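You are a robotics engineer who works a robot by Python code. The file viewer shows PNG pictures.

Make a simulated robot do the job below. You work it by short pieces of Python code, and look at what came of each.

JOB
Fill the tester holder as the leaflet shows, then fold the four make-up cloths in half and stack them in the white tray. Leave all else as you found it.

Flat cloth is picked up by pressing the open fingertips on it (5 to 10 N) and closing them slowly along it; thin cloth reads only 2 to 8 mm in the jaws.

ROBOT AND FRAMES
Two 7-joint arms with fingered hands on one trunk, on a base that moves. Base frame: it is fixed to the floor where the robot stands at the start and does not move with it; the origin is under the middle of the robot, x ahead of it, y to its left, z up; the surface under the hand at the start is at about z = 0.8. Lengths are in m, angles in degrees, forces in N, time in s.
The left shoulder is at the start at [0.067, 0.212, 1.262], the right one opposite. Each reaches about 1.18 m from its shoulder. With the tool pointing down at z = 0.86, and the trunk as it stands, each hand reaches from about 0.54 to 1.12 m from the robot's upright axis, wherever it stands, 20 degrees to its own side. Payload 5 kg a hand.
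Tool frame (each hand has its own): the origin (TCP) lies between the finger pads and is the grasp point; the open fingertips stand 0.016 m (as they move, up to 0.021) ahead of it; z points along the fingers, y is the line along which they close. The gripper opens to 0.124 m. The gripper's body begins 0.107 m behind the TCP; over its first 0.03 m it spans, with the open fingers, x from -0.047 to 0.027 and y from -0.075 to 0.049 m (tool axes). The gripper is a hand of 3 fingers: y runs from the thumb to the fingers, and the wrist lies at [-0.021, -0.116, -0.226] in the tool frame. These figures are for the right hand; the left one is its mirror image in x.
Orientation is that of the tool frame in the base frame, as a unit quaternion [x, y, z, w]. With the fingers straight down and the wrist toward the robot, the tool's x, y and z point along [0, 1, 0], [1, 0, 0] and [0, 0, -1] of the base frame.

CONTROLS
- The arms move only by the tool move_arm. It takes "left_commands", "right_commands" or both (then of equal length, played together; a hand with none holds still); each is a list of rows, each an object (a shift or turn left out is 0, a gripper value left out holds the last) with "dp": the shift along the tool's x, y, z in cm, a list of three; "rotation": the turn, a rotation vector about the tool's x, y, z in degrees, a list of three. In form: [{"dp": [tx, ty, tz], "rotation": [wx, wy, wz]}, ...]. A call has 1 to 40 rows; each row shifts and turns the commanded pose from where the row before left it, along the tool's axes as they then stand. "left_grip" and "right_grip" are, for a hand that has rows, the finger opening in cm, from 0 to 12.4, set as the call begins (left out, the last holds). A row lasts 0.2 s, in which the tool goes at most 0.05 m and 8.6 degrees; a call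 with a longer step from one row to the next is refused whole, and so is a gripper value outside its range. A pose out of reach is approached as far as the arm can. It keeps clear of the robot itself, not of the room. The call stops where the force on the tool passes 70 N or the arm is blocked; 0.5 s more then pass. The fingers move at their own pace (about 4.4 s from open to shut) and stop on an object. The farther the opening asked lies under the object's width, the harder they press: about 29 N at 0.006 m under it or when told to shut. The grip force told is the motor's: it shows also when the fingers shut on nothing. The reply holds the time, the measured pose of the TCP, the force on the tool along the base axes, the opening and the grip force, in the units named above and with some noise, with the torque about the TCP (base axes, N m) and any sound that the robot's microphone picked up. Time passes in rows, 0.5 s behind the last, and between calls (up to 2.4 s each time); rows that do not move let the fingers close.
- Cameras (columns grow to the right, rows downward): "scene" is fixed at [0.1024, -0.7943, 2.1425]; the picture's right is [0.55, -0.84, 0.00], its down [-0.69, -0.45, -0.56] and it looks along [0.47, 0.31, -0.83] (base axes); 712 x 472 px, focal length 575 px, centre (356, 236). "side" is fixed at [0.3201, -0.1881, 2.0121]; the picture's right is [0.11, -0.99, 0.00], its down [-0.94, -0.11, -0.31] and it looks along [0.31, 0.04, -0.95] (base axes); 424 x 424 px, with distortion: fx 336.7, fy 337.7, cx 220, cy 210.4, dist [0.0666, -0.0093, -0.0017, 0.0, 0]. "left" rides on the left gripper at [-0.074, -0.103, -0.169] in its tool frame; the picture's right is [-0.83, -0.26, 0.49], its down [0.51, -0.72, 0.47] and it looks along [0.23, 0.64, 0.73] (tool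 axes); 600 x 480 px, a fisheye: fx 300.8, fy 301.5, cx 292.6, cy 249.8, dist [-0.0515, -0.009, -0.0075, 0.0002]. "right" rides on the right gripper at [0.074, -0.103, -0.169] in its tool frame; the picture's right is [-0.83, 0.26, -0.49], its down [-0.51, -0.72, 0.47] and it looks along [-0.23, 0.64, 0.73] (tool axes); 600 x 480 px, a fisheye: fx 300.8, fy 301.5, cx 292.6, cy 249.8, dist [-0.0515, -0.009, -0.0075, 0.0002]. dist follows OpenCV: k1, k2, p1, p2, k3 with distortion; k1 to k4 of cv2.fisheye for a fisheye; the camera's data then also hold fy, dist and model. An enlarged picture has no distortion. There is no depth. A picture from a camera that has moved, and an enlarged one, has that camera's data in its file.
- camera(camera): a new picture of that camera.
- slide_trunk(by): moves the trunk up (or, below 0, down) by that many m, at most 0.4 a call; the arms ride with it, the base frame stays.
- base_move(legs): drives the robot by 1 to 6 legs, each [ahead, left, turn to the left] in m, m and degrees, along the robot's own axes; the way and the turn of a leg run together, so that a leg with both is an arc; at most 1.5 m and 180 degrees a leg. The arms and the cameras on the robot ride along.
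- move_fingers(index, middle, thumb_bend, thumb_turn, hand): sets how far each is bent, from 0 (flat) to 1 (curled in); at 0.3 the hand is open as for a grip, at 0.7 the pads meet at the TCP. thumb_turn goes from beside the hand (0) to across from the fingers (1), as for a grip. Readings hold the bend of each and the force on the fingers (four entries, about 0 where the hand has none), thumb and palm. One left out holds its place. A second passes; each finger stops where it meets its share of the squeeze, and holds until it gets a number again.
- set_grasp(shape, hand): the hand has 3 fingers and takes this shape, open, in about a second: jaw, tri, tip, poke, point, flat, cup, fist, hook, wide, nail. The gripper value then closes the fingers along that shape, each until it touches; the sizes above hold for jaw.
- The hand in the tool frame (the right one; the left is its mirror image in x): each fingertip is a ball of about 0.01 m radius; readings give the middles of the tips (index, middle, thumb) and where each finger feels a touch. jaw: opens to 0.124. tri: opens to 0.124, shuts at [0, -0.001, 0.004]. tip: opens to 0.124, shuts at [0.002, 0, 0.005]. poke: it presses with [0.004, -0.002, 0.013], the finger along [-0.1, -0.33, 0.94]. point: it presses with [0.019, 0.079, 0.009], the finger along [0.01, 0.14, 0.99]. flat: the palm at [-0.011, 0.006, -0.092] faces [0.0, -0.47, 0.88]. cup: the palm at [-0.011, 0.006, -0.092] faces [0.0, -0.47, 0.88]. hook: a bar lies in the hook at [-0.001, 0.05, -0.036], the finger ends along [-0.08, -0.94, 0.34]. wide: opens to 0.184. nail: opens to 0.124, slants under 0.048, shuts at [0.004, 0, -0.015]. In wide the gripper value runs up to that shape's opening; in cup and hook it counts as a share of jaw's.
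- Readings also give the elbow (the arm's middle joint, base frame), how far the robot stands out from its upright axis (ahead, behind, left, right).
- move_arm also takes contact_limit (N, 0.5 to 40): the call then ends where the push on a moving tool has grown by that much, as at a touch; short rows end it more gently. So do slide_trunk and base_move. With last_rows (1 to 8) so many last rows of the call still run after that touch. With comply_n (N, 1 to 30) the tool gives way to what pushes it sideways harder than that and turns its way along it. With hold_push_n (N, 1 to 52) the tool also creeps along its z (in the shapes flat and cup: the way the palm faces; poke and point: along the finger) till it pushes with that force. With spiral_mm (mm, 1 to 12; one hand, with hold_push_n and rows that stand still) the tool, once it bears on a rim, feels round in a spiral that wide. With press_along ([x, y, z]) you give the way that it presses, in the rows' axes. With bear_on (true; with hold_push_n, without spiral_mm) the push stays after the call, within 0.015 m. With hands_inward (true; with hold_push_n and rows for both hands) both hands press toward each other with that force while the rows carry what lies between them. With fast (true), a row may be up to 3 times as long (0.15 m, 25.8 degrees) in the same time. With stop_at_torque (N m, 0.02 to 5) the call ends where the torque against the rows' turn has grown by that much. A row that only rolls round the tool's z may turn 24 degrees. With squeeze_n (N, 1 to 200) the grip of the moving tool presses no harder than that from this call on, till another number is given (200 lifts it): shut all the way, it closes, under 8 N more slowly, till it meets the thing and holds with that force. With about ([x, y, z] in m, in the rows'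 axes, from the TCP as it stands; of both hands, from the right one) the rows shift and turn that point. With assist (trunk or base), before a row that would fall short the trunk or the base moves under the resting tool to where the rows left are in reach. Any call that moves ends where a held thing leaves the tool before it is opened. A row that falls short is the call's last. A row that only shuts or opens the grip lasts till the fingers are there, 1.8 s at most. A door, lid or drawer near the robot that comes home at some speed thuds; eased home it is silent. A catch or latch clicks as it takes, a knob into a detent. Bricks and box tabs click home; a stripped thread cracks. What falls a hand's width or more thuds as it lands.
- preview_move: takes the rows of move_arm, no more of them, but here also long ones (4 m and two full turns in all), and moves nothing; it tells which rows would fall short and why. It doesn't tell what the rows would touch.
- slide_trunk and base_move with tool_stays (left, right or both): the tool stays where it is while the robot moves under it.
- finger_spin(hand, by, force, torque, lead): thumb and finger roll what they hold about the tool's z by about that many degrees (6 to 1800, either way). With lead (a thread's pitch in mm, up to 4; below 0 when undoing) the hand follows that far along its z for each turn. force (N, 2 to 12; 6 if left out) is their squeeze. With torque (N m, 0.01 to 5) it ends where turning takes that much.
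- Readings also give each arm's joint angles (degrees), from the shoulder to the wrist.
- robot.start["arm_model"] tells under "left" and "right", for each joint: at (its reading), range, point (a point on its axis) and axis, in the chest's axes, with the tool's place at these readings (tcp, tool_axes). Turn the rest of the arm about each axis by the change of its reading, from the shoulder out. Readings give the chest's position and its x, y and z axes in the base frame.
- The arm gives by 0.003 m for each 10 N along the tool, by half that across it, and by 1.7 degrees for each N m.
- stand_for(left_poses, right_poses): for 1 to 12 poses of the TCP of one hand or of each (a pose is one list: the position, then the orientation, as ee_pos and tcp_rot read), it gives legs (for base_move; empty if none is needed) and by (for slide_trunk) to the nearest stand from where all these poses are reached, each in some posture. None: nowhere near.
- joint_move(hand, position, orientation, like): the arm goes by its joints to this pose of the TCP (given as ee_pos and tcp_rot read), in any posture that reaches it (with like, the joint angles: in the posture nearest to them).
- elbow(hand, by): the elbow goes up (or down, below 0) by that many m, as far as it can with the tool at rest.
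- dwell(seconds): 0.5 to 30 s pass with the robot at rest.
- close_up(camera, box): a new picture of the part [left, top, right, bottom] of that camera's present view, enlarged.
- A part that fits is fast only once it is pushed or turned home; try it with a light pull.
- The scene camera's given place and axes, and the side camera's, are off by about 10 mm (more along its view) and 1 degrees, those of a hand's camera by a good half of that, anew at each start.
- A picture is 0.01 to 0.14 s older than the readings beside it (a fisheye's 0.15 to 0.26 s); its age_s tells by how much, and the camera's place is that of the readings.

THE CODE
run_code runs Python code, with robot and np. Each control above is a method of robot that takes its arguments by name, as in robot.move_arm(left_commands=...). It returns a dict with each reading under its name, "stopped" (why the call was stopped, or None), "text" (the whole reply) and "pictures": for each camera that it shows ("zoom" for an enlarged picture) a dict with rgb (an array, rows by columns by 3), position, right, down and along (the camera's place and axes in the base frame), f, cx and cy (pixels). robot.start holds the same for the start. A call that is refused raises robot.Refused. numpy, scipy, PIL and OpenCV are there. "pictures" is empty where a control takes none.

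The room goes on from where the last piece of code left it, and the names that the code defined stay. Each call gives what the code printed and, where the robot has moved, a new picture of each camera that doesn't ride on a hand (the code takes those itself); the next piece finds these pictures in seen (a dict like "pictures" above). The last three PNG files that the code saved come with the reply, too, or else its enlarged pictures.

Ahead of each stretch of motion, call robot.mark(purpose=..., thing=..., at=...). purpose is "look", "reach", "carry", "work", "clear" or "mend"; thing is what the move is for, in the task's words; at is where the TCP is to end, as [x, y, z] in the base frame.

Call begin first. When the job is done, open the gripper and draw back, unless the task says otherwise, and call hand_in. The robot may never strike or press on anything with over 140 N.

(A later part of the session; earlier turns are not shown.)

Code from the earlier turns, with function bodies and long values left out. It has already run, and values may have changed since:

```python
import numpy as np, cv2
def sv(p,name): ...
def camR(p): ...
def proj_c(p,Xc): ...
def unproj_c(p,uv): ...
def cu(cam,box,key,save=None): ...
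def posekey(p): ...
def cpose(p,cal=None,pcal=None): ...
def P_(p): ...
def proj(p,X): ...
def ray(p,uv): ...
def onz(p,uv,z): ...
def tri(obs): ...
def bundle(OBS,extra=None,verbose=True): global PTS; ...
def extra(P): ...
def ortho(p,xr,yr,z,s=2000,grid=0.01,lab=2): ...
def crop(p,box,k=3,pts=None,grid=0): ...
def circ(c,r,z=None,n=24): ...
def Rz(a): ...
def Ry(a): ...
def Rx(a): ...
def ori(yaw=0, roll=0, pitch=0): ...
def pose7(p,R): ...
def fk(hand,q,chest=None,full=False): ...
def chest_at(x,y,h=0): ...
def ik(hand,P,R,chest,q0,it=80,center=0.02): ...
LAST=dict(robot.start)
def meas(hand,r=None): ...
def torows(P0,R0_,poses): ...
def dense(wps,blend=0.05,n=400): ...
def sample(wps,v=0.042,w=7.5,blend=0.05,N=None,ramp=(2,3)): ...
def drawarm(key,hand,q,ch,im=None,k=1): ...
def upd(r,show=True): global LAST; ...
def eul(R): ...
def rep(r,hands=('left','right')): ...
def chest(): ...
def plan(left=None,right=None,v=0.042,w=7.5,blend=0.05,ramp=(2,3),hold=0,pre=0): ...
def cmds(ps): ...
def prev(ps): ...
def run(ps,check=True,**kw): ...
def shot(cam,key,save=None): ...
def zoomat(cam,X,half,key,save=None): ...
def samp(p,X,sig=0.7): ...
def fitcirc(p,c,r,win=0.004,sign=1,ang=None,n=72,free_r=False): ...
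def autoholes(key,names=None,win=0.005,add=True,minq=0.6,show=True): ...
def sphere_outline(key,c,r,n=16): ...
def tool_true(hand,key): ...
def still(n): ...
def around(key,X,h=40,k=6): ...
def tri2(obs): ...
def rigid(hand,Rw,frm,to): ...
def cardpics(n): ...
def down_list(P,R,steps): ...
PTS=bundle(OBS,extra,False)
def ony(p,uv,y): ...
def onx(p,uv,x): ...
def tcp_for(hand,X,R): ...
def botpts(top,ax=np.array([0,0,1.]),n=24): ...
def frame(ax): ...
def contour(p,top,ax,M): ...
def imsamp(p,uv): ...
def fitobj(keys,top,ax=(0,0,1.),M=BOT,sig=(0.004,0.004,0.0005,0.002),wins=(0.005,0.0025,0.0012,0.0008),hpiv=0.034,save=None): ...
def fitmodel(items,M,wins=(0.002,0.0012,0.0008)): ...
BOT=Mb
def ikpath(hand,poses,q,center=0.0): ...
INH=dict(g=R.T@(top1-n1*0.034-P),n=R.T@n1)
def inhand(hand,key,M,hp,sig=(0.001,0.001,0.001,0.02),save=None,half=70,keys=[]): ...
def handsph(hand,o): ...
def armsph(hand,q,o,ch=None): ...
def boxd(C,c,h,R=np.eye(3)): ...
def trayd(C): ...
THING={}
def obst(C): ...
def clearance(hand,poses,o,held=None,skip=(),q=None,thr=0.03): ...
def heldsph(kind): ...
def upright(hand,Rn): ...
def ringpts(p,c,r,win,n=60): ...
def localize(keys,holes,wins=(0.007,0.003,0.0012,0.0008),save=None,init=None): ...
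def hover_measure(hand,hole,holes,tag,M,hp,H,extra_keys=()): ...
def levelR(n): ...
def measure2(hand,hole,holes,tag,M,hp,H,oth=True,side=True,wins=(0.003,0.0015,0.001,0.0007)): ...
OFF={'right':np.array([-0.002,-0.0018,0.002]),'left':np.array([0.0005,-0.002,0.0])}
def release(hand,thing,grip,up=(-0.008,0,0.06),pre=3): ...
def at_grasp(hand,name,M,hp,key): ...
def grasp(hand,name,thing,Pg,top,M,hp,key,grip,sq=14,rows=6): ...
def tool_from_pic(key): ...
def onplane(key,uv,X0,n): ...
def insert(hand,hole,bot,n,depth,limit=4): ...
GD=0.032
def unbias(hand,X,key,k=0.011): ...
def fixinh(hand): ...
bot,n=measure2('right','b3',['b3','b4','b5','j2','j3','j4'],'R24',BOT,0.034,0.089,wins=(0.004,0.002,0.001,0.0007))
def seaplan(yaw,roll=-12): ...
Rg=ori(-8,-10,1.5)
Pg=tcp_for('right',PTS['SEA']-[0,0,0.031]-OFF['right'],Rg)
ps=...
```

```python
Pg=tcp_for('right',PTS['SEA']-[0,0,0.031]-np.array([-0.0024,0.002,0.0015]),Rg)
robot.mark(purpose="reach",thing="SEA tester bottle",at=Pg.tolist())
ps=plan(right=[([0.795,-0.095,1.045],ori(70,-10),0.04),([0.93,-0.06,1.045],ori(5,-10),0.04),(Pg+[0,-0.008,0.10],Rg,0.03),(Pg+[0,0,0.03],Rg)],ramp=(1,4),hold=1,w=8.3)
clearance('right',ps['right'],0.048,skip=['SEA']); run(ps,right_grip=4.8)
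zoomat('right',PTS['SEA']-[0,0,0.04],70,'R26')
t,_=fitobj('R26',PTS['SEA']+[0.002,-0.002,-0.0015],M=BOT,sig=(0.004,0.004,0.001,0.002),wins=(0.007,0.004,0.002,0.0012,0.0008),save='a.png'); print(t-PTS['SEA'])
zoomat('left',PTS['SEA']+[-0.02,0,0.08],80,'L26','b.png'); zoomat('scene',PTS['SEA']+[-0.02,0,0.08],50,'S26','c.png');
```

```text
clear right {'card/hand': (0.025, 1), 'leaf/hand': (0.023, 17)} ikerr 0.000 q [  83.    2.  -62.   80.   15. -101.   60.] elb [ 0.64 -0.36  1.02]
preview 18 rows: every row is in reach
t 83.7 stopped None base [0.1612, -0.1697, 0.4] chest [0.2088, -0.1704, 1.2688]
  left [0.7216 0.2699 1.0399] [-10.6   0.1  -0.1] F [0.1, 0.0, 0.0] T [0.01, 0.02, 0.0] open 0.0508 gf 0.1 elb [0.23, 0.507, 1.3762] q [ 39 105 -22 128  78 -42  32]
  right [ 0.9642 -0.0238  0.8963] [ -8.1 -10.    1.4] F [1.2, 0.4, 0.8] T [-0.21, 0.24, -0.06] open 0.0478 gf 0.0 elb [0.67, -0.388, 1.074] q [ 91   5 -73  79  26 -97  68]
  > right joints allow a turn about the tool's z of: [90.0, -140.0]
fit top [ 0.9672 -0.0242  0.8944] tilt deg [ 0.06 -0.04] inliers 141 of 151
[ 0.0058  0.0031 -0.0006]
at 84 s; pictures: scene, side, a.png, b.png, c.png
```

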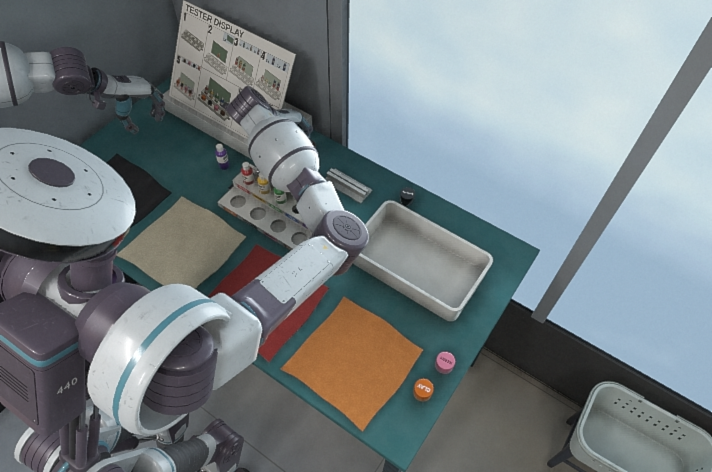

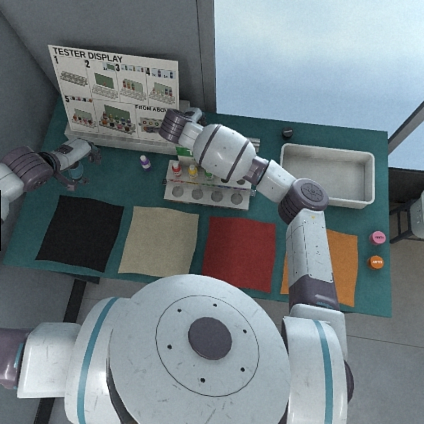

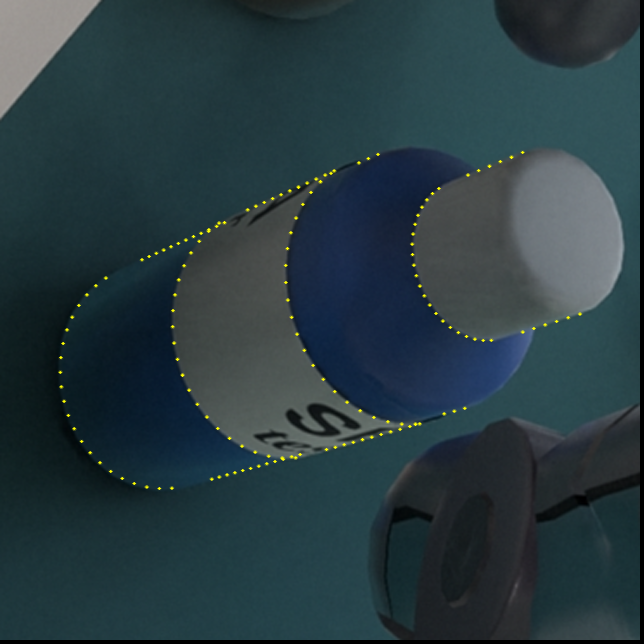

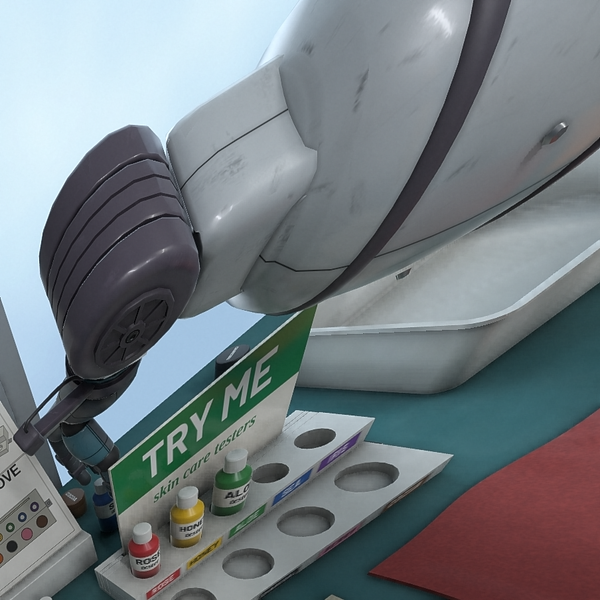

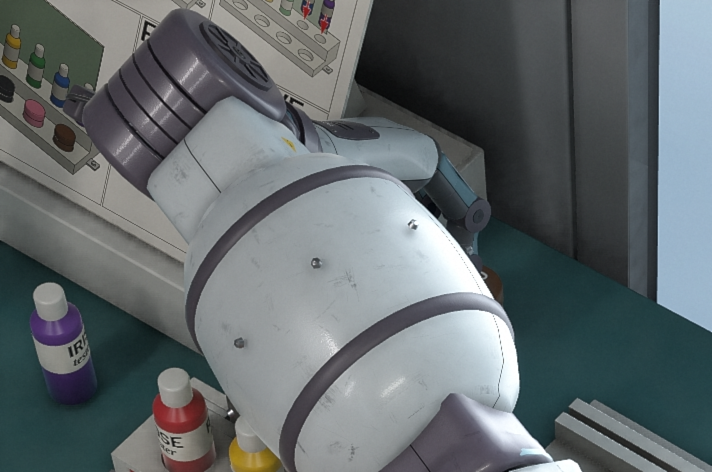

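```python
P,R=meas('right'); t=t+np.array([-0.0004,0.0004,0.0005]); Pg=tcp_for('right',t-[0,0,0.0315],R); print(Pg-P)
robot.mark(purpose="reach",thing="SEA tester bottle",at=Pg.tolist())
ps={'right':[(np.r_[Pg[:2],z],R) for z in np.linspace(P[2],Pg[2],7)[1:]]}
clearance('right',ps['right'],0.048,skip=['SEA'])
r=run(ps,check=False,contact_limit=4); assert r['stopped'] is None
P,R=meas('right')
grasp('right','SEA',"SEA tester bottle",P,t,BOT,0.034,'R27',1.5,rows=5)
assert 0.021<LAST['right_opening']<0.03
fixinh('right')
P,R=meas('right')
Rp=upright('right',ori(88.8,-10)); Pp=PTS['b4']+[0,0,0.055+0.006]-Rp@INH['g']-np.array([-0.0005,-0.0015,0.002]); print(Pp,eul(Rp))
ps=plan(right=[(P+[0,-0.005,0.08],R,0.03),([0.94,-0.06,1.085],ori(10,-10),0.05),([0.78,-0.15,1.085],ori(80,-10),0.05),(Pp+[-0.015,-0.008,0.04],Rp,0.02),(Pp,Rp)],ramp=(2,5),hold=2,w=8.3)
clearance('right',ps['right'],0.026,heldsph('b')); prev(ps)
```

```text
[ 0.0023  0.0052 -0.0297]
clear right {'leaf/hand': (0.015, 3), 'card/hand': (0.018, 5), 'COCOA/hand': (0.017, 5), 'block/hand': (0.026, 5)} ikerr 0.000 q [ 90.   4. -74.  77.  25. -95.  69.] elb [ 0.66 -0.38  1.06]
t 85.3 stopped None base [0.1612, -0.1697, 0.4] chest [0.2088, -0.1704, 1.269]
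  left [0.7217 0.2698 1.0398] [-10.6   0.1  -0.1] F [0.3, -0.3, 0.1] T [0.05, 0.05, 0.01] open 0.0508 gf 0.0 elb [0.23, 0.507, 1.3762] q [ 39 105 -22 128  78 -42  32]
  right [ 0.9666 -0.0188  0.8664] [ -8.1 -10.1   1.3] F [-0.1, 0.2, 0.0] T [-0.02, -0.03, -0.01] open 0.0478 gf 0.0 elb [0.666, -0.3811, 1.064] q [ 90   4 -75  77  25 -95  69]
  > right joints allow a turn about the tool's z of: [80.0, -140.0]
t 87.1 stopped None base [0.1612, -0.1697, 0.4] chest [0.2088, -0.1703, 1.269]
  left [0.7217 0.2699 1.0398] [-10.6   0.1  -0.1] F [0.4, -0.1, -0.1] T [0.01, 0.06, 0.0] open 0.0508 gf 0.1 elb [0.23, 0.507, 1.3762] q [ 39 105 -22 128  78 -42  32]
  right [ 0.9666 -0.0188  0.8663] [ -8.1 -10.1   1.3] F [0.0, 0.1, -0.1] T [-0.01, -0.02, 0.0] open 0.0231 gf 9.5 elb [0.665, -0.382, 1.0642] q [ 90   4 -75  77  25 -95  69]
  > left_mean force: [0.21, -0.04, -0.08]
  > right_mean force: [-0.01, 0.09, 0.02]
  > right_touch: [[0.0049, 0.0137, 0.0059], [-0.0118, 0.015, 0.0036], [-0.0015, -0.0151, 0.0036]]
  > right joints allow a turn about the tool's z of: [80.0, -140.0]
[5.5, 3.8, 0.0, 0.1, 8.6, 0.0]
fit top [ 0.9671 -0.0234  0.8947] tilt deg [0.76 0.43] inliers 103 of 111
in hand [-3.7507  0.8747  6.288 ] [-0.1661 -0.0106 -0.986 ]
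[ 0.8189 -0.1469  0.9147] [88.9045 -9.5626  0.6154]
clear right {'card/hand': (0.012, 20), 'leaf/hand': (0.016, 0), 'table/held': (0.015, 0), 'ALOE/hand': (0.003, 20), 'card/held': (0.02, 22), 'holderU/held': (0.004, 22), 'ALOE/held': (0.026, 20)} ikerr 0.000 q [ 83.  36. -63. 108.  75. -67. -29.] elb [ 0.58 -0.63  1.05]
preview 23 rows: every row is in reach
at 87 s; pictures: scene, side, c.png
```

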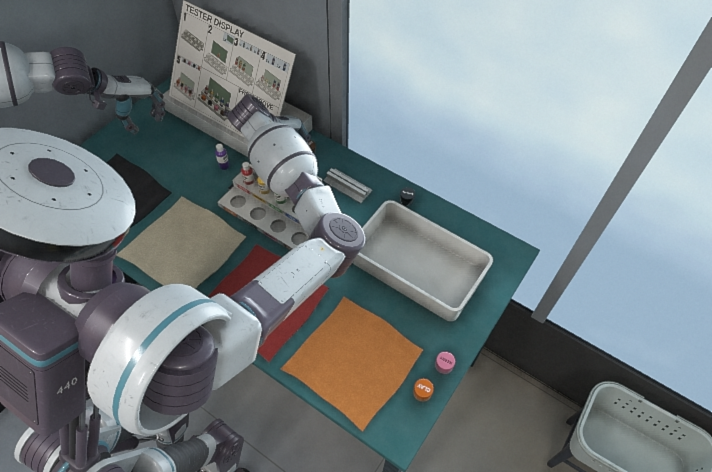

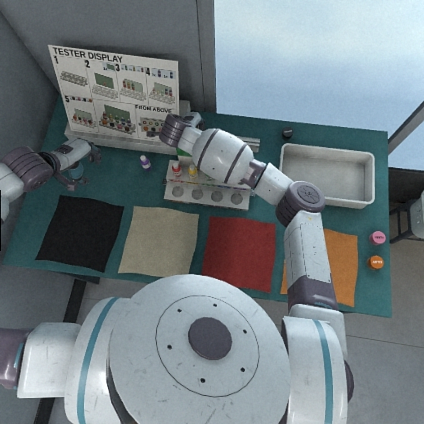

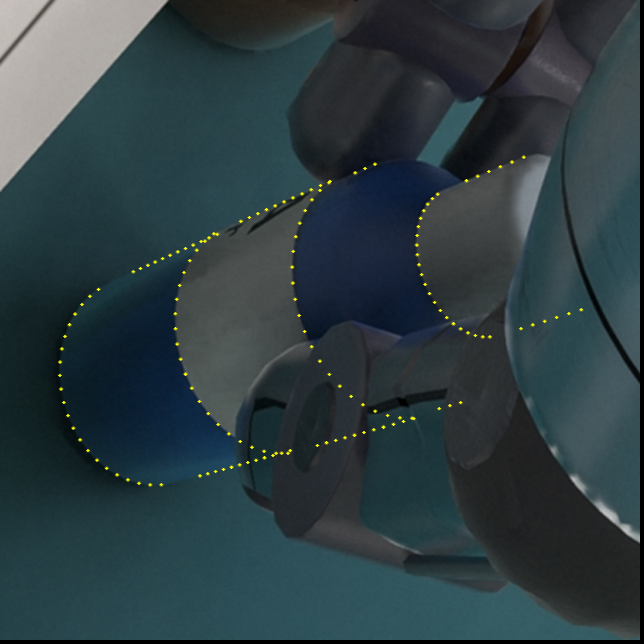

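```python
robot.mark(purpose="carry",thing="SEA tester bottle",at=(Pp-[0,0,0.024]).tolist())
run(ps,check=False)
bot,n=measure2('right','b4',['b4','b5','j2','j3','j4'],'R28',BOT,0.034,0.089,wins=(0.004,0.002,0.001,0.0007))
```

```text
t 91.8 stopped None base [0.1612, -0.1697, 0.4] chest [0.2089, -0.1703, 1.2688]
  left [0.7217 0.2699 1.0398] [-10.6   0.1   0.1] F [0.1, -0.1, 0.0] T [0.03, 0.01, 0.01] open 0.0508 gf 0.1 elb [0.23, 0.507, 1.3762] q [ 39 105 -22 128  78 -42  32]
  right [ 0.8189 -0.1473  0.9142] [88.8 -9.4  0.5] F [-1.0, -0.5, -1.3] T [0.27, -0.14, -0.08] open 0.0231 gf 14.1 elb [0.5789, -0.6339, 1.0519] q [ 82  36 -63 108  75 -67 -29]
  > left_mean force: [0.11, -0.06, -0.02]
  > right_mean force: [-0.91, -0.37, -1.42]
  > right_touch: [[0.0056, 0.0137, 0.006], [-0.0123, 0.0153, 0.0033], [-0.0005, -0.0142, 0.0027]]
  > right joints allow a turn about the tool's z of: [110.0, -170.0]
localize [-1.1 -3.2  1.7] [0.42 0.17 0.3 ] inliers 236 of 328
tool true - told [-2.1 -1.6  2.1]
fit top [ 0.8208 -0.1493  0.9433] tilt deg [ 0.95 -0.34] inliers 298 of 382
bottom - hole (mm) [-2.59 -0.05  2.44] in hand [-2.3 -0.2  7.5]
at 92 s; pictures: scene, side, a.png
```

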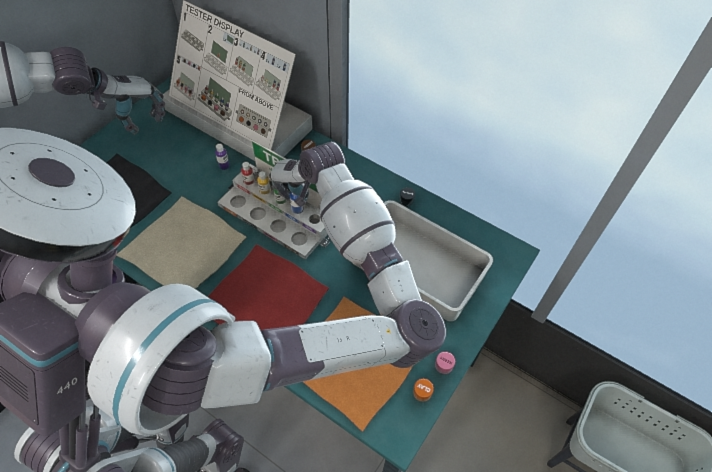

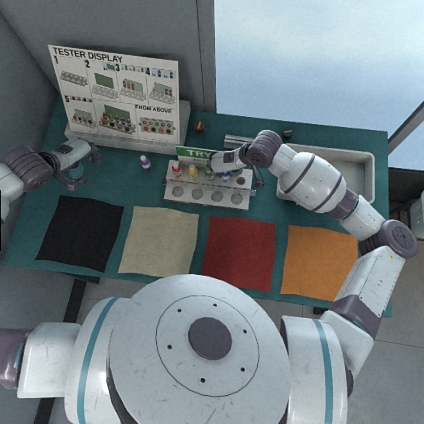

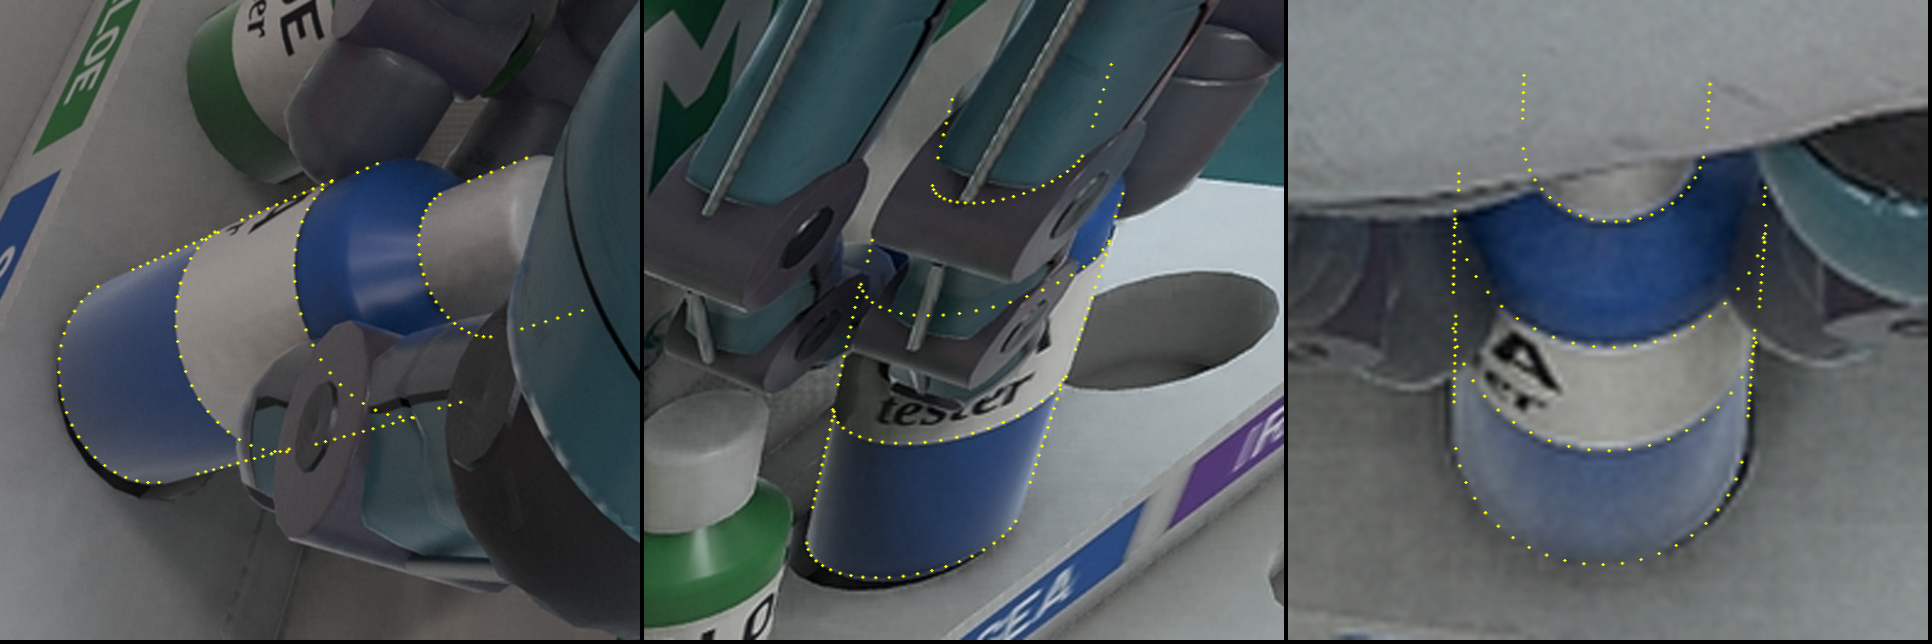

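```python
dd=insert('right','b4',bot,n,0.018)
zoomat('left',PTS['b4']+[0,0,0.03],40,'L29','b.png'); zoomat('right',PTS['b4']+[0,0,0.03],80,'R29','a.png');
```

```text
t 95.1 stopped stopped in row 14 (right hand): the force on the tool changed by as much as was asked; the commanded pose now lies on the row's line, as far along as the tool got base [0.1612, -0.1697, 0.4] chest [0.2088, -0.1704, 1.2688]
  left [0.7216 0.2698 1.0397] [-10.6   0.1   0.1] F [0.4, 0.1, -0.2] T [-0.03, 0.04, -0.02] open 0.0508 gf 0.1 elb [0.23, 0.507, 1.3762] q [ 39 105 -22 128  78 -42  32]
  right [ 0.8198 -0.1468  0.8946] [ 89.1 -10.6   0.7] F [0.2, -0.1, 0.6] T [0.02, 0.02, 0.0] open 0.0231 gf 14.3 elb [0.5741, -0.6339, 1.0431] q [ 81  36 -63 108  73 -65 -30]
  > right_touch: [[0.0053, 0.0142, 0.0064], [-0.0121, 0.0154, 0.0035], [-0.0011, -0.0136, 0.0028]]
  > right joints allow a turn about the tool's z of: [160.0, -170.0]
  > stopped in row 14 (right hand): the force on the tool changed by as much as was asked; the commanded pose now lies on the row's line, as far along as the tool got
cmd xy [1.6 0.4] went [  0.9   0.5 -19.6] depth in hole 17.2 mm
at 95 s; pictures: scene, side, b.png, a.png
```

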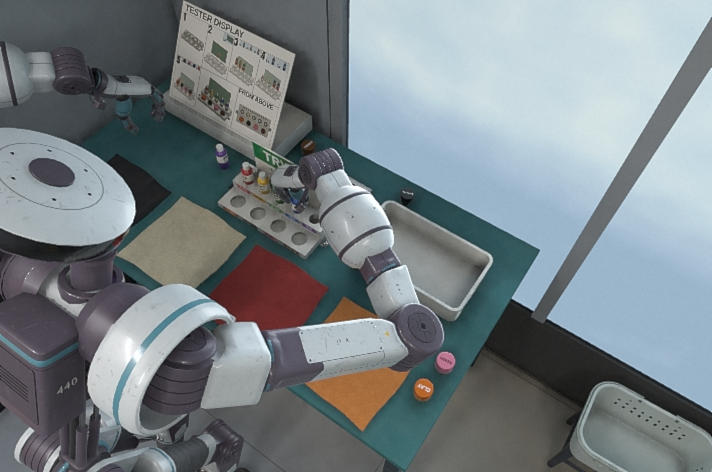

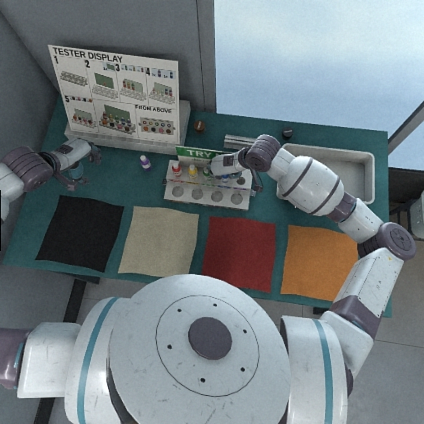

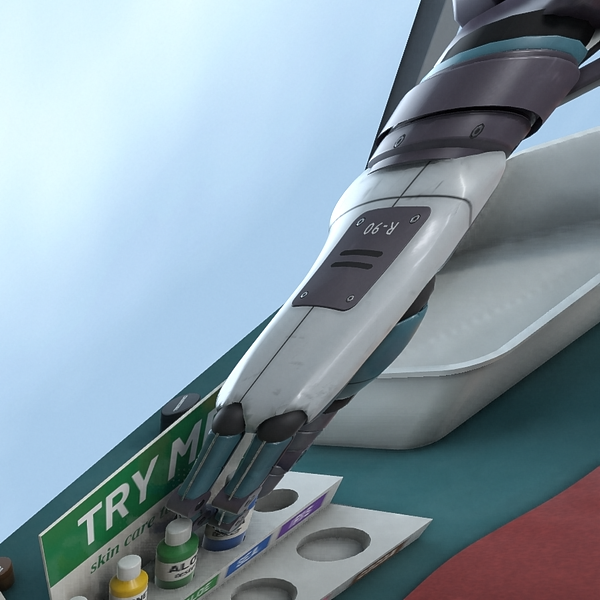

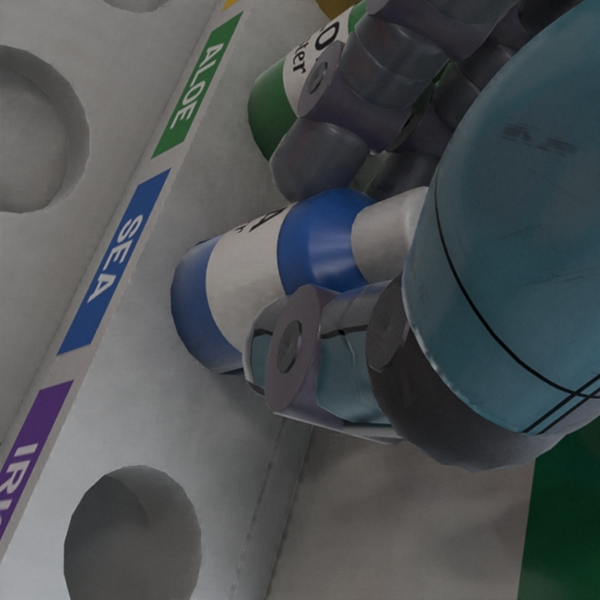

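```python
THING['SEA']=(PTS['b4']+[0,0,0.071],0.016)
release('right',"SEA tester bottle",3.3,up=(-0.010,-0.003,0.06))
Rg=ori(85,-12); Pg=tcp_for('right',PTS['IRIS']-[0,0,0.032]-np.array([-0.002,-0.0015,0.0015]),Rg)
robot.mark(purpose="reach",thing="IRIS tester bottle",at=Pg.tolist())
ps=plan(right=[([0.795,-0.10,0.975],ori(88,-11),0.03),([0.80,0.085,0.975],Rg,0.05),(Pg+[0,0,0.085],Rg,0.03),(Pg,Rg)],ramp=(1,4),hold=1)
clearance('right',ps['right'],0.052,skip=['IRIS'],thr=0.04); run(ps,right_grip=5.2)
top,Pg=at_grasp('right','IRIS',BOT,0.034,'R30'); print(top-PTS['IRIS'])
zoomat('scene',PTS['b3']+[0,0,0.03],50,'S30','b.png');
```

```text
t 97.8 stopped None base [0.1612, -0.1697, 0.4] chest [0.2087, -0.1705, 1.2688]
  left [0.7215 0.2698 1.0398] [-10.6   0.1  -0.1] F [0.4, 0.0, 0.0] T [0.0, 0.05, -0.01] open 0.0508 gf 0.0 elb [0.23, 0.507, 1.3762] q [ 39 105 -22 128  78 -42  32]
  right [ 0.8098 -0.1498  0.955 ] [ 89.  -10.7   0.7] F [0.1, 0.1, -0.3] T [0.02, 0.01, 0.0] open 0.0321 gf 0.0 elb [0.5829, -0.639, 1.066] q [ 84  36 -61 112  75 -70 -27]
  > right joints allow a turn about the tool's z of: [110.0, -170.0]
clear right {'card/hand': (0.027, 0), 'ALOE/hand': (0.023, 0), 'SEA/hand': (0.026, 0), 'HONEY/hand': (0.038, 2), 'ROSE/hand': (0.035, 6), 'block/hand': (0.038, 12), 'holderU/hand': (0.04, 13)} ikerr 0.000 q [ 86.   2. -72.  81.  56. -61. -17.] elb [ 0.65 -0.36  1.03]
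preview 14 rows: every row is in reach
t 100.8 stopped None base [0.1612, -0.1697, 0.4] chest [0.2085, -0.1705, 1.2698]
  left [0.7217 0.2697 1.04  ] [-10.6   0.1  -0.1] F [0.2, 0.0, -0.1] T [0.0, 0.02, 0.0] open 0.0508 gf 0.1 elb [0.23, 0.507, 1.3762] q [ 39 105 -22 128  78 -42  32]
  right [0.8504 0.1575 0.8635] [ 84.9 -11.6   0.2] F [0.3, 0.0, 0.0] T [0.0, 0.04, 0.02] open 0.0505 gf 0.1 elb [0.65, -0.3619, 1.0351] q [ 86   2 -72  81  56 -61 -17]
  > right joints allow a turn about the tool's z of: [120.0, -90.0]
fit top [0.8561 0.16   0.8937] tilt deg [0.02 0.02] inliers 139 of 146
shift needed [ 0.4  1.8 -0.8]
[ 0.0026  0.0034 -0.0016]
at 101 s; pictures: scene, side, a.png, b.png
```

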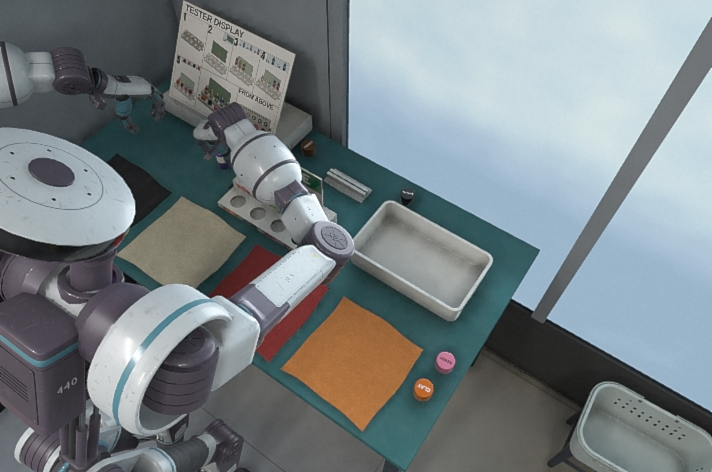

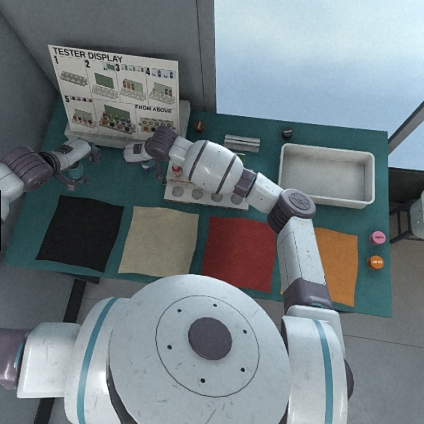

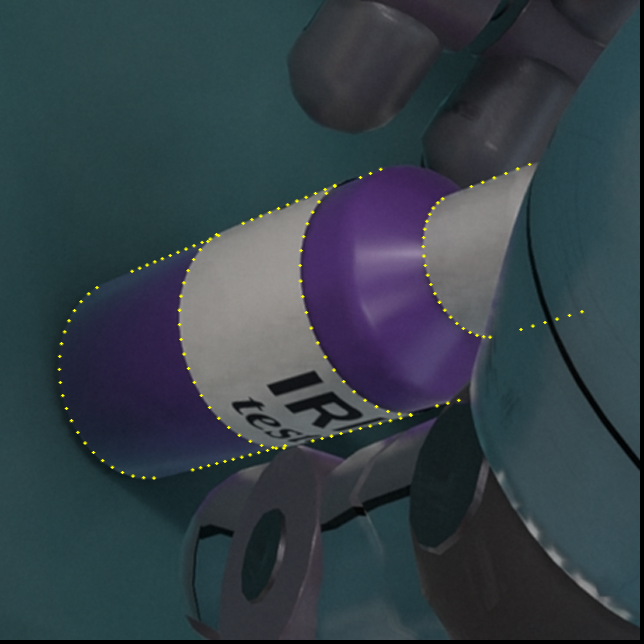

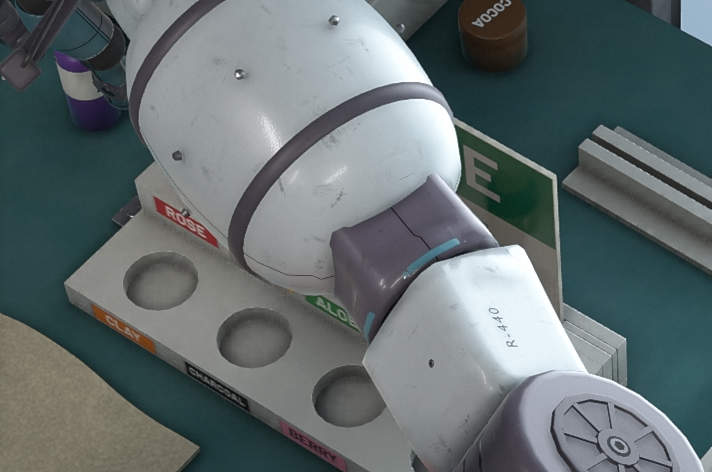

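```python
P,R=meas('right'); top=unbias('right',top,'R30',0.005); Pg=tcp_for('right',top-[0,0,0.034],R); Pg[2]=P[2]; print(Pg-P)
grasp('right','IRIS',"IRIS tester bottle",Pg,top,BOT,0.034,'R31',1.5)
assert 0.021<LAST['right_opening']<0.03
fixinh('right'); INH['g'][2]+=0.0015
P,R=meas('right')
Rp=upright('right',ori(88.8,-12)); Pp=PTS['b5']+[0,0,0.055+0.006]-Rp@INH['g']-np.array([-0.0015,-0.0015,0.002]); print(Pp,eul(Rp))
robot.mark(purpose="carry",thing="IRIS tester bottle",at=(Pp-[0,0,0.024]).tolist())
ps=plan(right=[(P+[0,0,0.07],R,0.03),([0.755,0.07,0.965],Rp,0.05),([0.755,-0.19,0.965],Rp,0.05),(Pp+[-0.012,-0.012,0.025],Rp,0.02),(Pp,Rp)],ramp=(2,5),hold=2)
clearance('right',ps['right'],0.026,heldsph('b')); run(ps)
bot,n=measure2('right','b5',['b5','j3','j4','j2'],'R32',BOT,0.034,0.089,wins=(0.004,0.002,0.001,0.0007),oth=False)
```

```text
[-0.0002  0.0013  0.    ]
t 102.1 stopped None base [0.1612, -0.1697, 0.4] chest [0.2087, -0.1703, 1.2697]
  left [0.7217 0.2699 1.0397] [-10.6   0.1   0.1] F [0.2, -0.1, 0.0] T [0.02, 0.01, 0.02] open 0.0508 gf 0.0 elb [0.23, 0.507, 1.3762] q [ 39 105 -22 128  78 -42  32]
  right [0.8497 0.1589 0.8628] [ 84.9 -11.6   0.2] F [0.0, 0.4, 0.0] T [-0.03, 0.0, -0.01] open 0.0236 gf 9.5 elb [0.6502, -0.361, 1.0339] q [ 86   2 -72  81  56 -61 -17]
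  > left_mean force: [0.24, -0.07, -0.01]
  > right_mean force: [0.09, 0.29, 0.23]
  > right_touch: [[0.0033, 0.0133, 0.0061], [-0.0125, 0.0145, 0.0051], [-0.0009, -0.0136, 0.003]]
  > right joints allow a turn about the tool's z of: [120.0, -90.0]
[3.9, 4.9, 0.0, 0.0, 8.4, 0.1]
fit top [0.8554 0.1558 0.8936] tilt deg [-0.85 -2.35] inliers 102 of 113
in hand [-5.5419 -1.1264  4.3581] [-0.1901 -0.0452 -0.9807]
[ 0.8167 -0.2045  0.9139] [ 89.3255 -10.9614   2.6398]
clear right {'table/held': (0.012, 0), 'SEA/held': (0.026, 16), 'SEA/hand': (0.001, 18), 'card/hand': (0.013, 16), 'holderU/held': (0.004, 18), 'card/held': (0.019, 16)} ikerr 0.000 q [ 81.  42. -62. 111.  76. -67. -32.] elb [ 0.55 -0.67  1.06]
preview 19 rows: every row is in reach
t 106.0 stopped None base [0.1612, -0.1697, 0.4] chest [0.2089, -0.1703, 1.2688]
  left [0.7217 0.2698 1.0398] [-10.6   0.1   0.1] F [0.4, -0.1, -0.2] T [0.01, 0.03, 0.0] open 0.0508 gf 0.1 elb [0.23, 0.507, 1.3762] q [ 39 105 -22 128  78 -42  32]
  right [ 0.8181 -0.2047  0.9146] [ 89.6 -11.1   2.6] F [0.1, 0.2, -0.7] T [-0.02, 0.02, 0.0] open 0.023 gf 13.9 elb [0.5541, -0.6741, 1.0641] q [ 82  42 -62 111  76 -67 -33]
  > left_mean force: [0.3, -0.02, -0.08]
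  > right_mean force: [0.19, 0.25, -0.79]
  > right_touch: [[0.0044, 0.0118, 0.0042], [-0.0129, 0.0141, 0.0048], [-0.0017, -0.0156, 0.0024]]
  > right joints allow a turn about the tool's z of: [110.0, -170.0]
localize [-1.1 -1.2  1.3] [0.24 0.17 0.27] inliers 151 of 209
tool true - told [-2.1 -0.   1.3]
fit top [ 0.8213 -0.2066  0.9482] tilt deg [-0.51  0.17] inliers 158 of 226
bottom - hole (mm) [1.58 1.6  7.22] in hand [-5.1 -1.8  2.8]
at 106 s; pictures: scene, side, c.png, a.png
```

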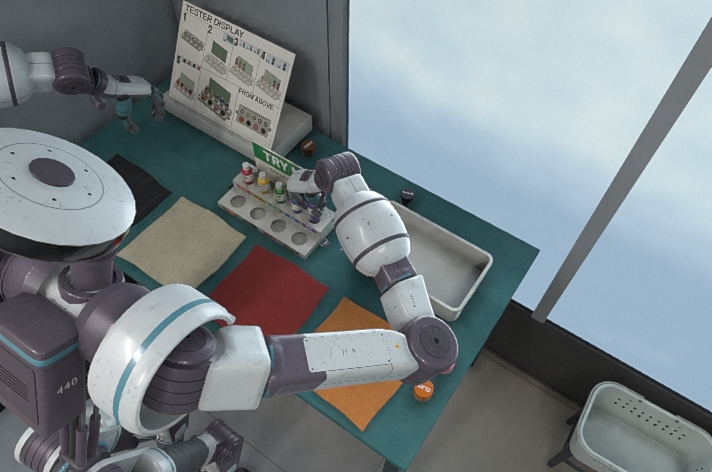

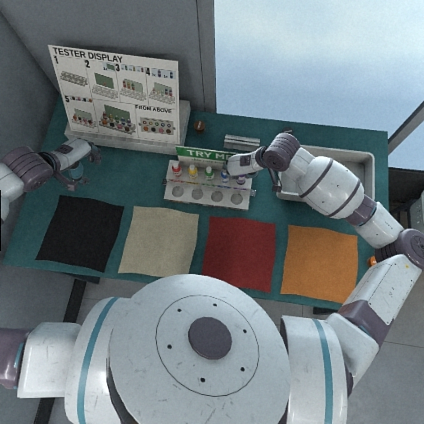

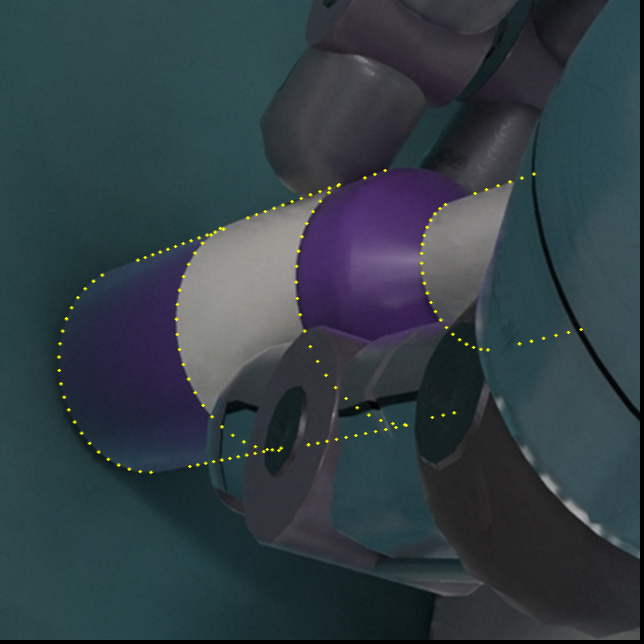

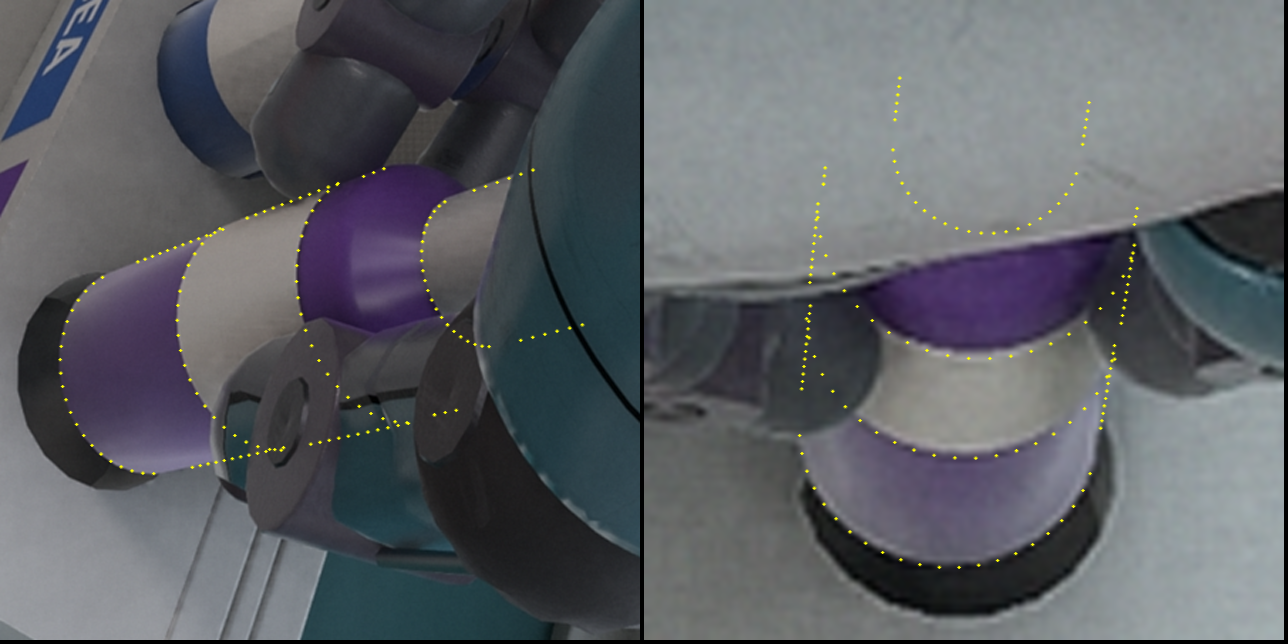

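```python
zoomat('scene',PTS['b5']+[0,0,0.03],40,'R32s')
Pt,Rt=tool_true('right','R32z'); n=Rt@INH['n']; g=Pt+Rt@INH['g']
t,n=fitobj(['R32z','R32d','R32s'],g+n*0.034,n,M=BOT,sig=(0.0015,0.0015,0.0015,0.015),wins=(0.002,0.001,0.0007),save='c.png'); bot2=t-n*0.089; print((bot2-PTS['b5'])*1000)
assert np.linalg.norm(bot2-bot)<0.0015
dd=insert('right','b5',bot2,n,0.018)
zoomat('scene',PTS['b5']+[0,0,0.03],40,'S33','b.png'); zoomat('right',PTS['b5']+[0,0,0.03],80,'R33','a.png');
```

```text
fit top [ 0.8217 -0.2059  0.9475] tilt deg [-0.54  0.62] inliers 244 of 335
[2.0386 1.5951 6.5791]
t 109.2 stopped stopped in row 13 (right hand): the force on the tool changed by as much as was asked; the commanded pose now lies on the row's line, as far along as the tool got base [0.1612, -0.1697, 0.4] chest [0.2088, -0.1705, 1.2688]
  left [0.7216 0.2697 1.0398] [-10.6   0.1  -0.1] F [0.2, 0.0, 0.1] T [0.0, 0.02, 0.0] open 0.0508 gf 0.2 elb [0.23, 0.507, 1.3762] q [ 39 105 -22 128  78 -42  32]
  right [ 0.8161 -0.2076  0.8919] [ 89.4 -10.8   1.8] F [0.1, -1.5, 0.5] T [0.14, 0.01, -0.01] open 0.0233 gf 13.5 elb [0.5451, -0.6772, 1.0531] q [ 79  42 -62 110  76 -65 -34]
  > right_touch: [[0.003, 0.0114, 0.0046], [-0.0137, 0.0146, 0.0046], [-0.0033, -0.0154, 0.0028]]
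  > right joints allow a turn about the tool's z of: [120.0, -170.0]
  > stopped in row 13 (right hand): the force on the tool changed by as much as was asked; the commanded pose now lies on the row's line, as far along as the tool got
cmd xy [-1.5 -2.2] went [ -2.   -2.9 -22.7] depth in hole 16.1 mm
at 109 s; pictures: scene, side, c.png, b.png, a.png
```

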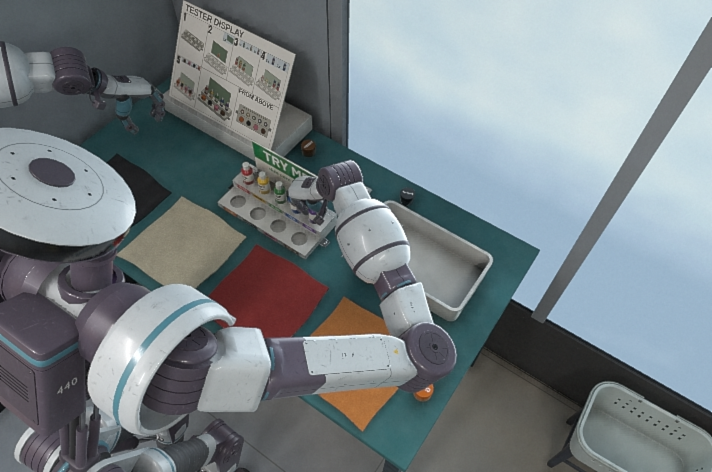

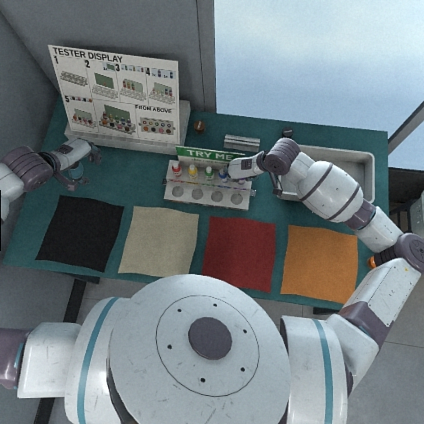

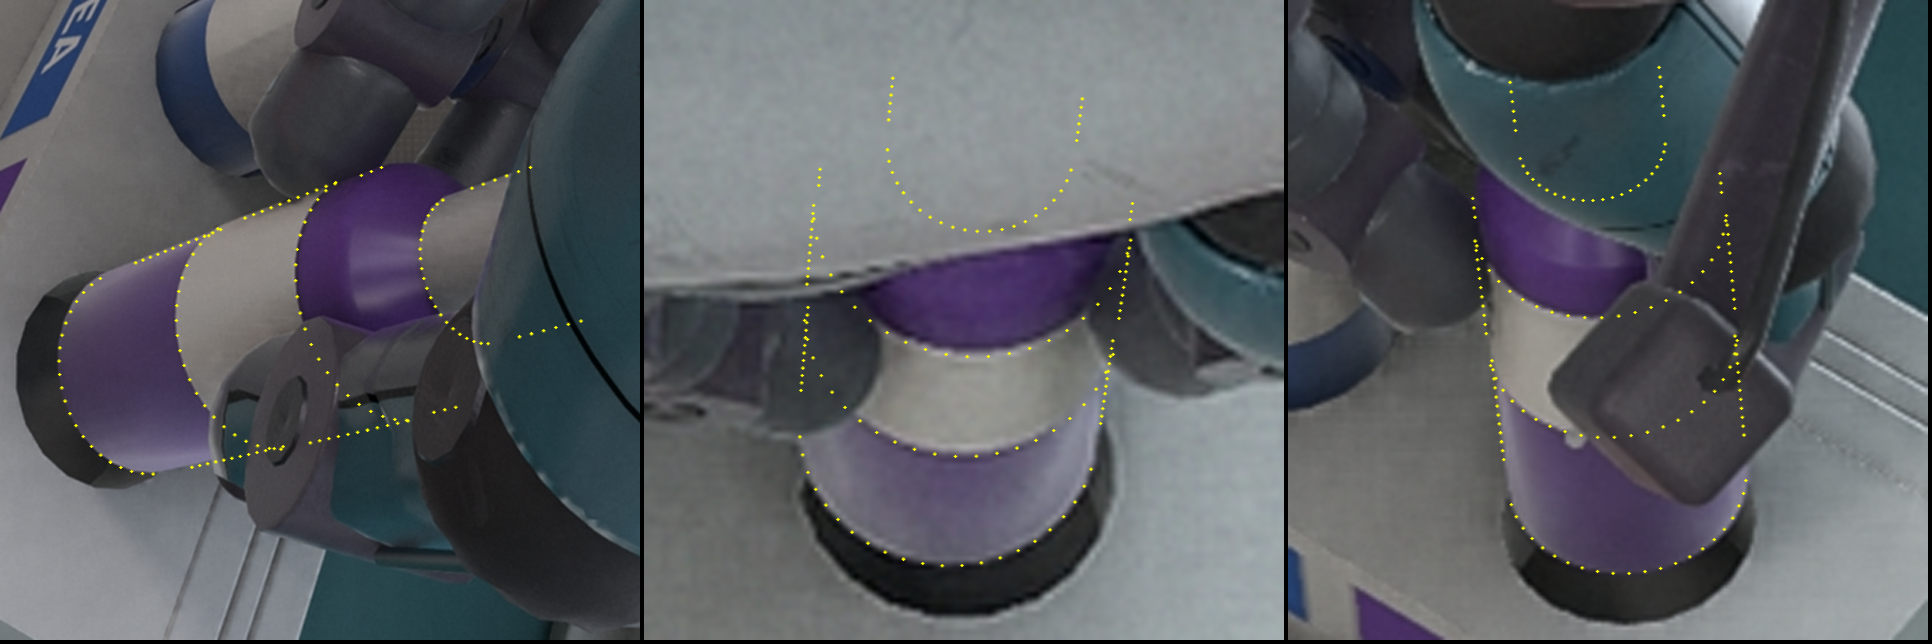

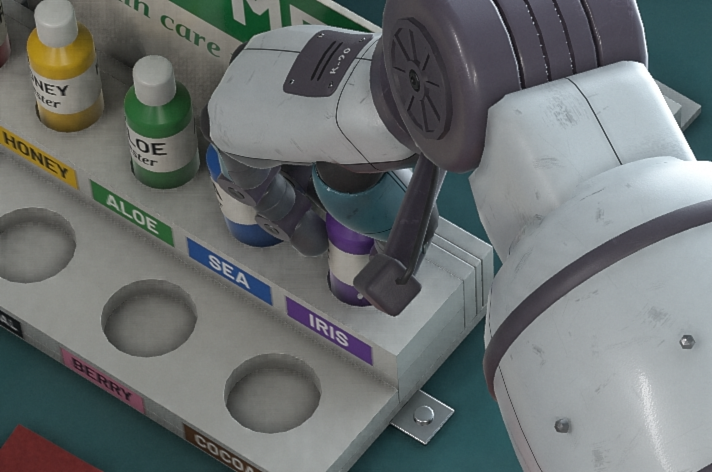

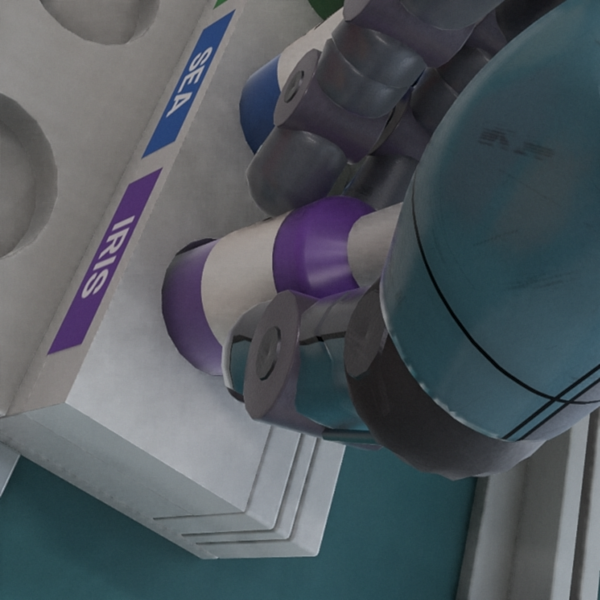

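```python
THING['IRIS']=(PTS['b5']+[0,0,0.071],0.016)
release('right',"IRIS tester bottle",3.3,up=(-0.010,-0.003,0.06))
G={'right':np.array([-0.004,0.0005,0.0045]),'left':np.array([0.004,0.0005,0.0045])}
for yaw in (20,45,70):
    Rg=ori(yaw,-3); Pg=tcp_for('right',PTS['CLAY']-[0,0,0.009]-np.array([-0.002,0,0.0015]),Rg)
    ps=plan(right=[([0.74,-0.28,0.96],ori(85,-8),0.05),(Pg+[0,0,0.08],Rg,0.04),(Pg,Rg)],ramp=(1,4),hold=1); print(yaw)
    q=clearance('right',ps['right'],0.064,skip=['CLAY'])
    Rp=ori(88.8,-3); Pp=tcp_for('right',PTS['j1']+[0,0,0.032],Rp)
    back=sample([(Pg,Rg),(Pg+[0,0,0.08],Rg,0.04),([0.70,-0.1,0.92],Rp,0.08),(Pp+[-0.005,0,0.03],Rp,0.02),(Pp,Rp)])
    print([int(x[0][1]) for x in ikpath('right',ps['right']+back,LAST['right_joint angles'])])
    r=robot.preview_move(right_commands=torows(*meas('right'),(ps['right']+back)[::2]+[back[-1]])); print(r['text'][:300])
```

```text
t 111.9 stopped None base [0.1612, -0.1697, 0.4] chest [0.209, -0.1701, 1.2688]
  left [0.7217 0.27   1.0396] [-10.6   0.1   0.1] F [0.4, -0.1, -0.3] T [0.01, 0.03, 0.01] open 0.0508 gf 0.0 elb [0.23, 0.507, 1.3762] q [ 39 105 -22 128  78 -42  32]
  right [ 0.8058 -0.2099  0.9527] [ 89.5 -10.9   1.9] F [0.1, -0.1, 0.2] T [0.0, 0.01, 0.0] open 0.0321 gf 0.1 elb [0.5539, -0.682, 1.0759] q [ 83  43 -59 114  79 -70 -31]
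  > right joints allow a turn about the tool's z of: [110.0, -170.0]
20
clear right {'SEA/hand': (0.025, 0), 'IRIS/hand': (0.02, 0), 'BERRY/hand': (0.008, 16), 'table/hand': (0.012, 16)} ikerr 0.000 q [ 67. 109. -83. 127.  55. -14.  22.] elb [ 0.15 -0.85  1.35]
[45, 50, 56, 62, 69, 76, 83, 91, 97, 103, 108, 112, 115, 113, 111, 109, 108, 108, 110, 112, 115, 113, 109, 105, 100, 94, 87, 80, 73, 66, 59, 53, 47, 41, 36, 31, 26, 22, 19, 18, 18]
every row is in reach
right fingertips at the last pose, as now bent (base frame): [[0.751, 0.05, 0.854], [0.776, 0.05, 0.855], [0.759, -0.003, 0.856]]
45
clear right {'SEA/hand': (0.024, 0), 'IRIS/hand': (0.02, 0), 'BERRY/hand': (0.024, 18), 'table/hand': (0.012, 17)} ikerr 0.000 q [ 66. 107. -80. 120. 124. -21. -65.] elb [ 0.17 -0.85  1.34]
[45, 50, 55, 61, 67, 73, 79, 86, 92, 98, 103, 107, 110, 112, 110, 109, 107, 107, 107, 108, 110, 112, 110, 108, 104, 99, 93, 86, 78, 70, 63, 57, 50, 45, 39, 34, 29, 24, 20, 17, 16, 16]
every row is in reach
right fingertips at the last pose, as now bent (base frame): [[0.751, 0.05, 0.854], [0.776, 0.05, 0.855], [0.759, -0.003, 0.857]]
70
clear right {'SEA/hand': (0.024, 0), 'IRIS/hand': (0.02, 0), 'table/hand': (0.012, 17)} ikerr 0.000 q [ 62. 103. -73. 113. 135. -39. -93.] elb [ 0.19 -0.86  1.33]
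[45, 50, 55, 60, 66, 72, 78, 84, 89, 95, 99, 103, 106, 108, 106, 105, 104, 103, 103, 104, 106, 108, 106, 103, 100, 95, 90, 83, 77, 70, 63, 57, 51, 45, 40, 35, 30, 25, 21, 18, 17, 17]
every row is in reach
right fingertips at the last pose, as now bent (base frame): [[0.751, 0.05, 0.854], [0.776, 0.05, 0.855], [0.759, -0.004, 0.857]]
at 112 s; pictures: scene, side
```

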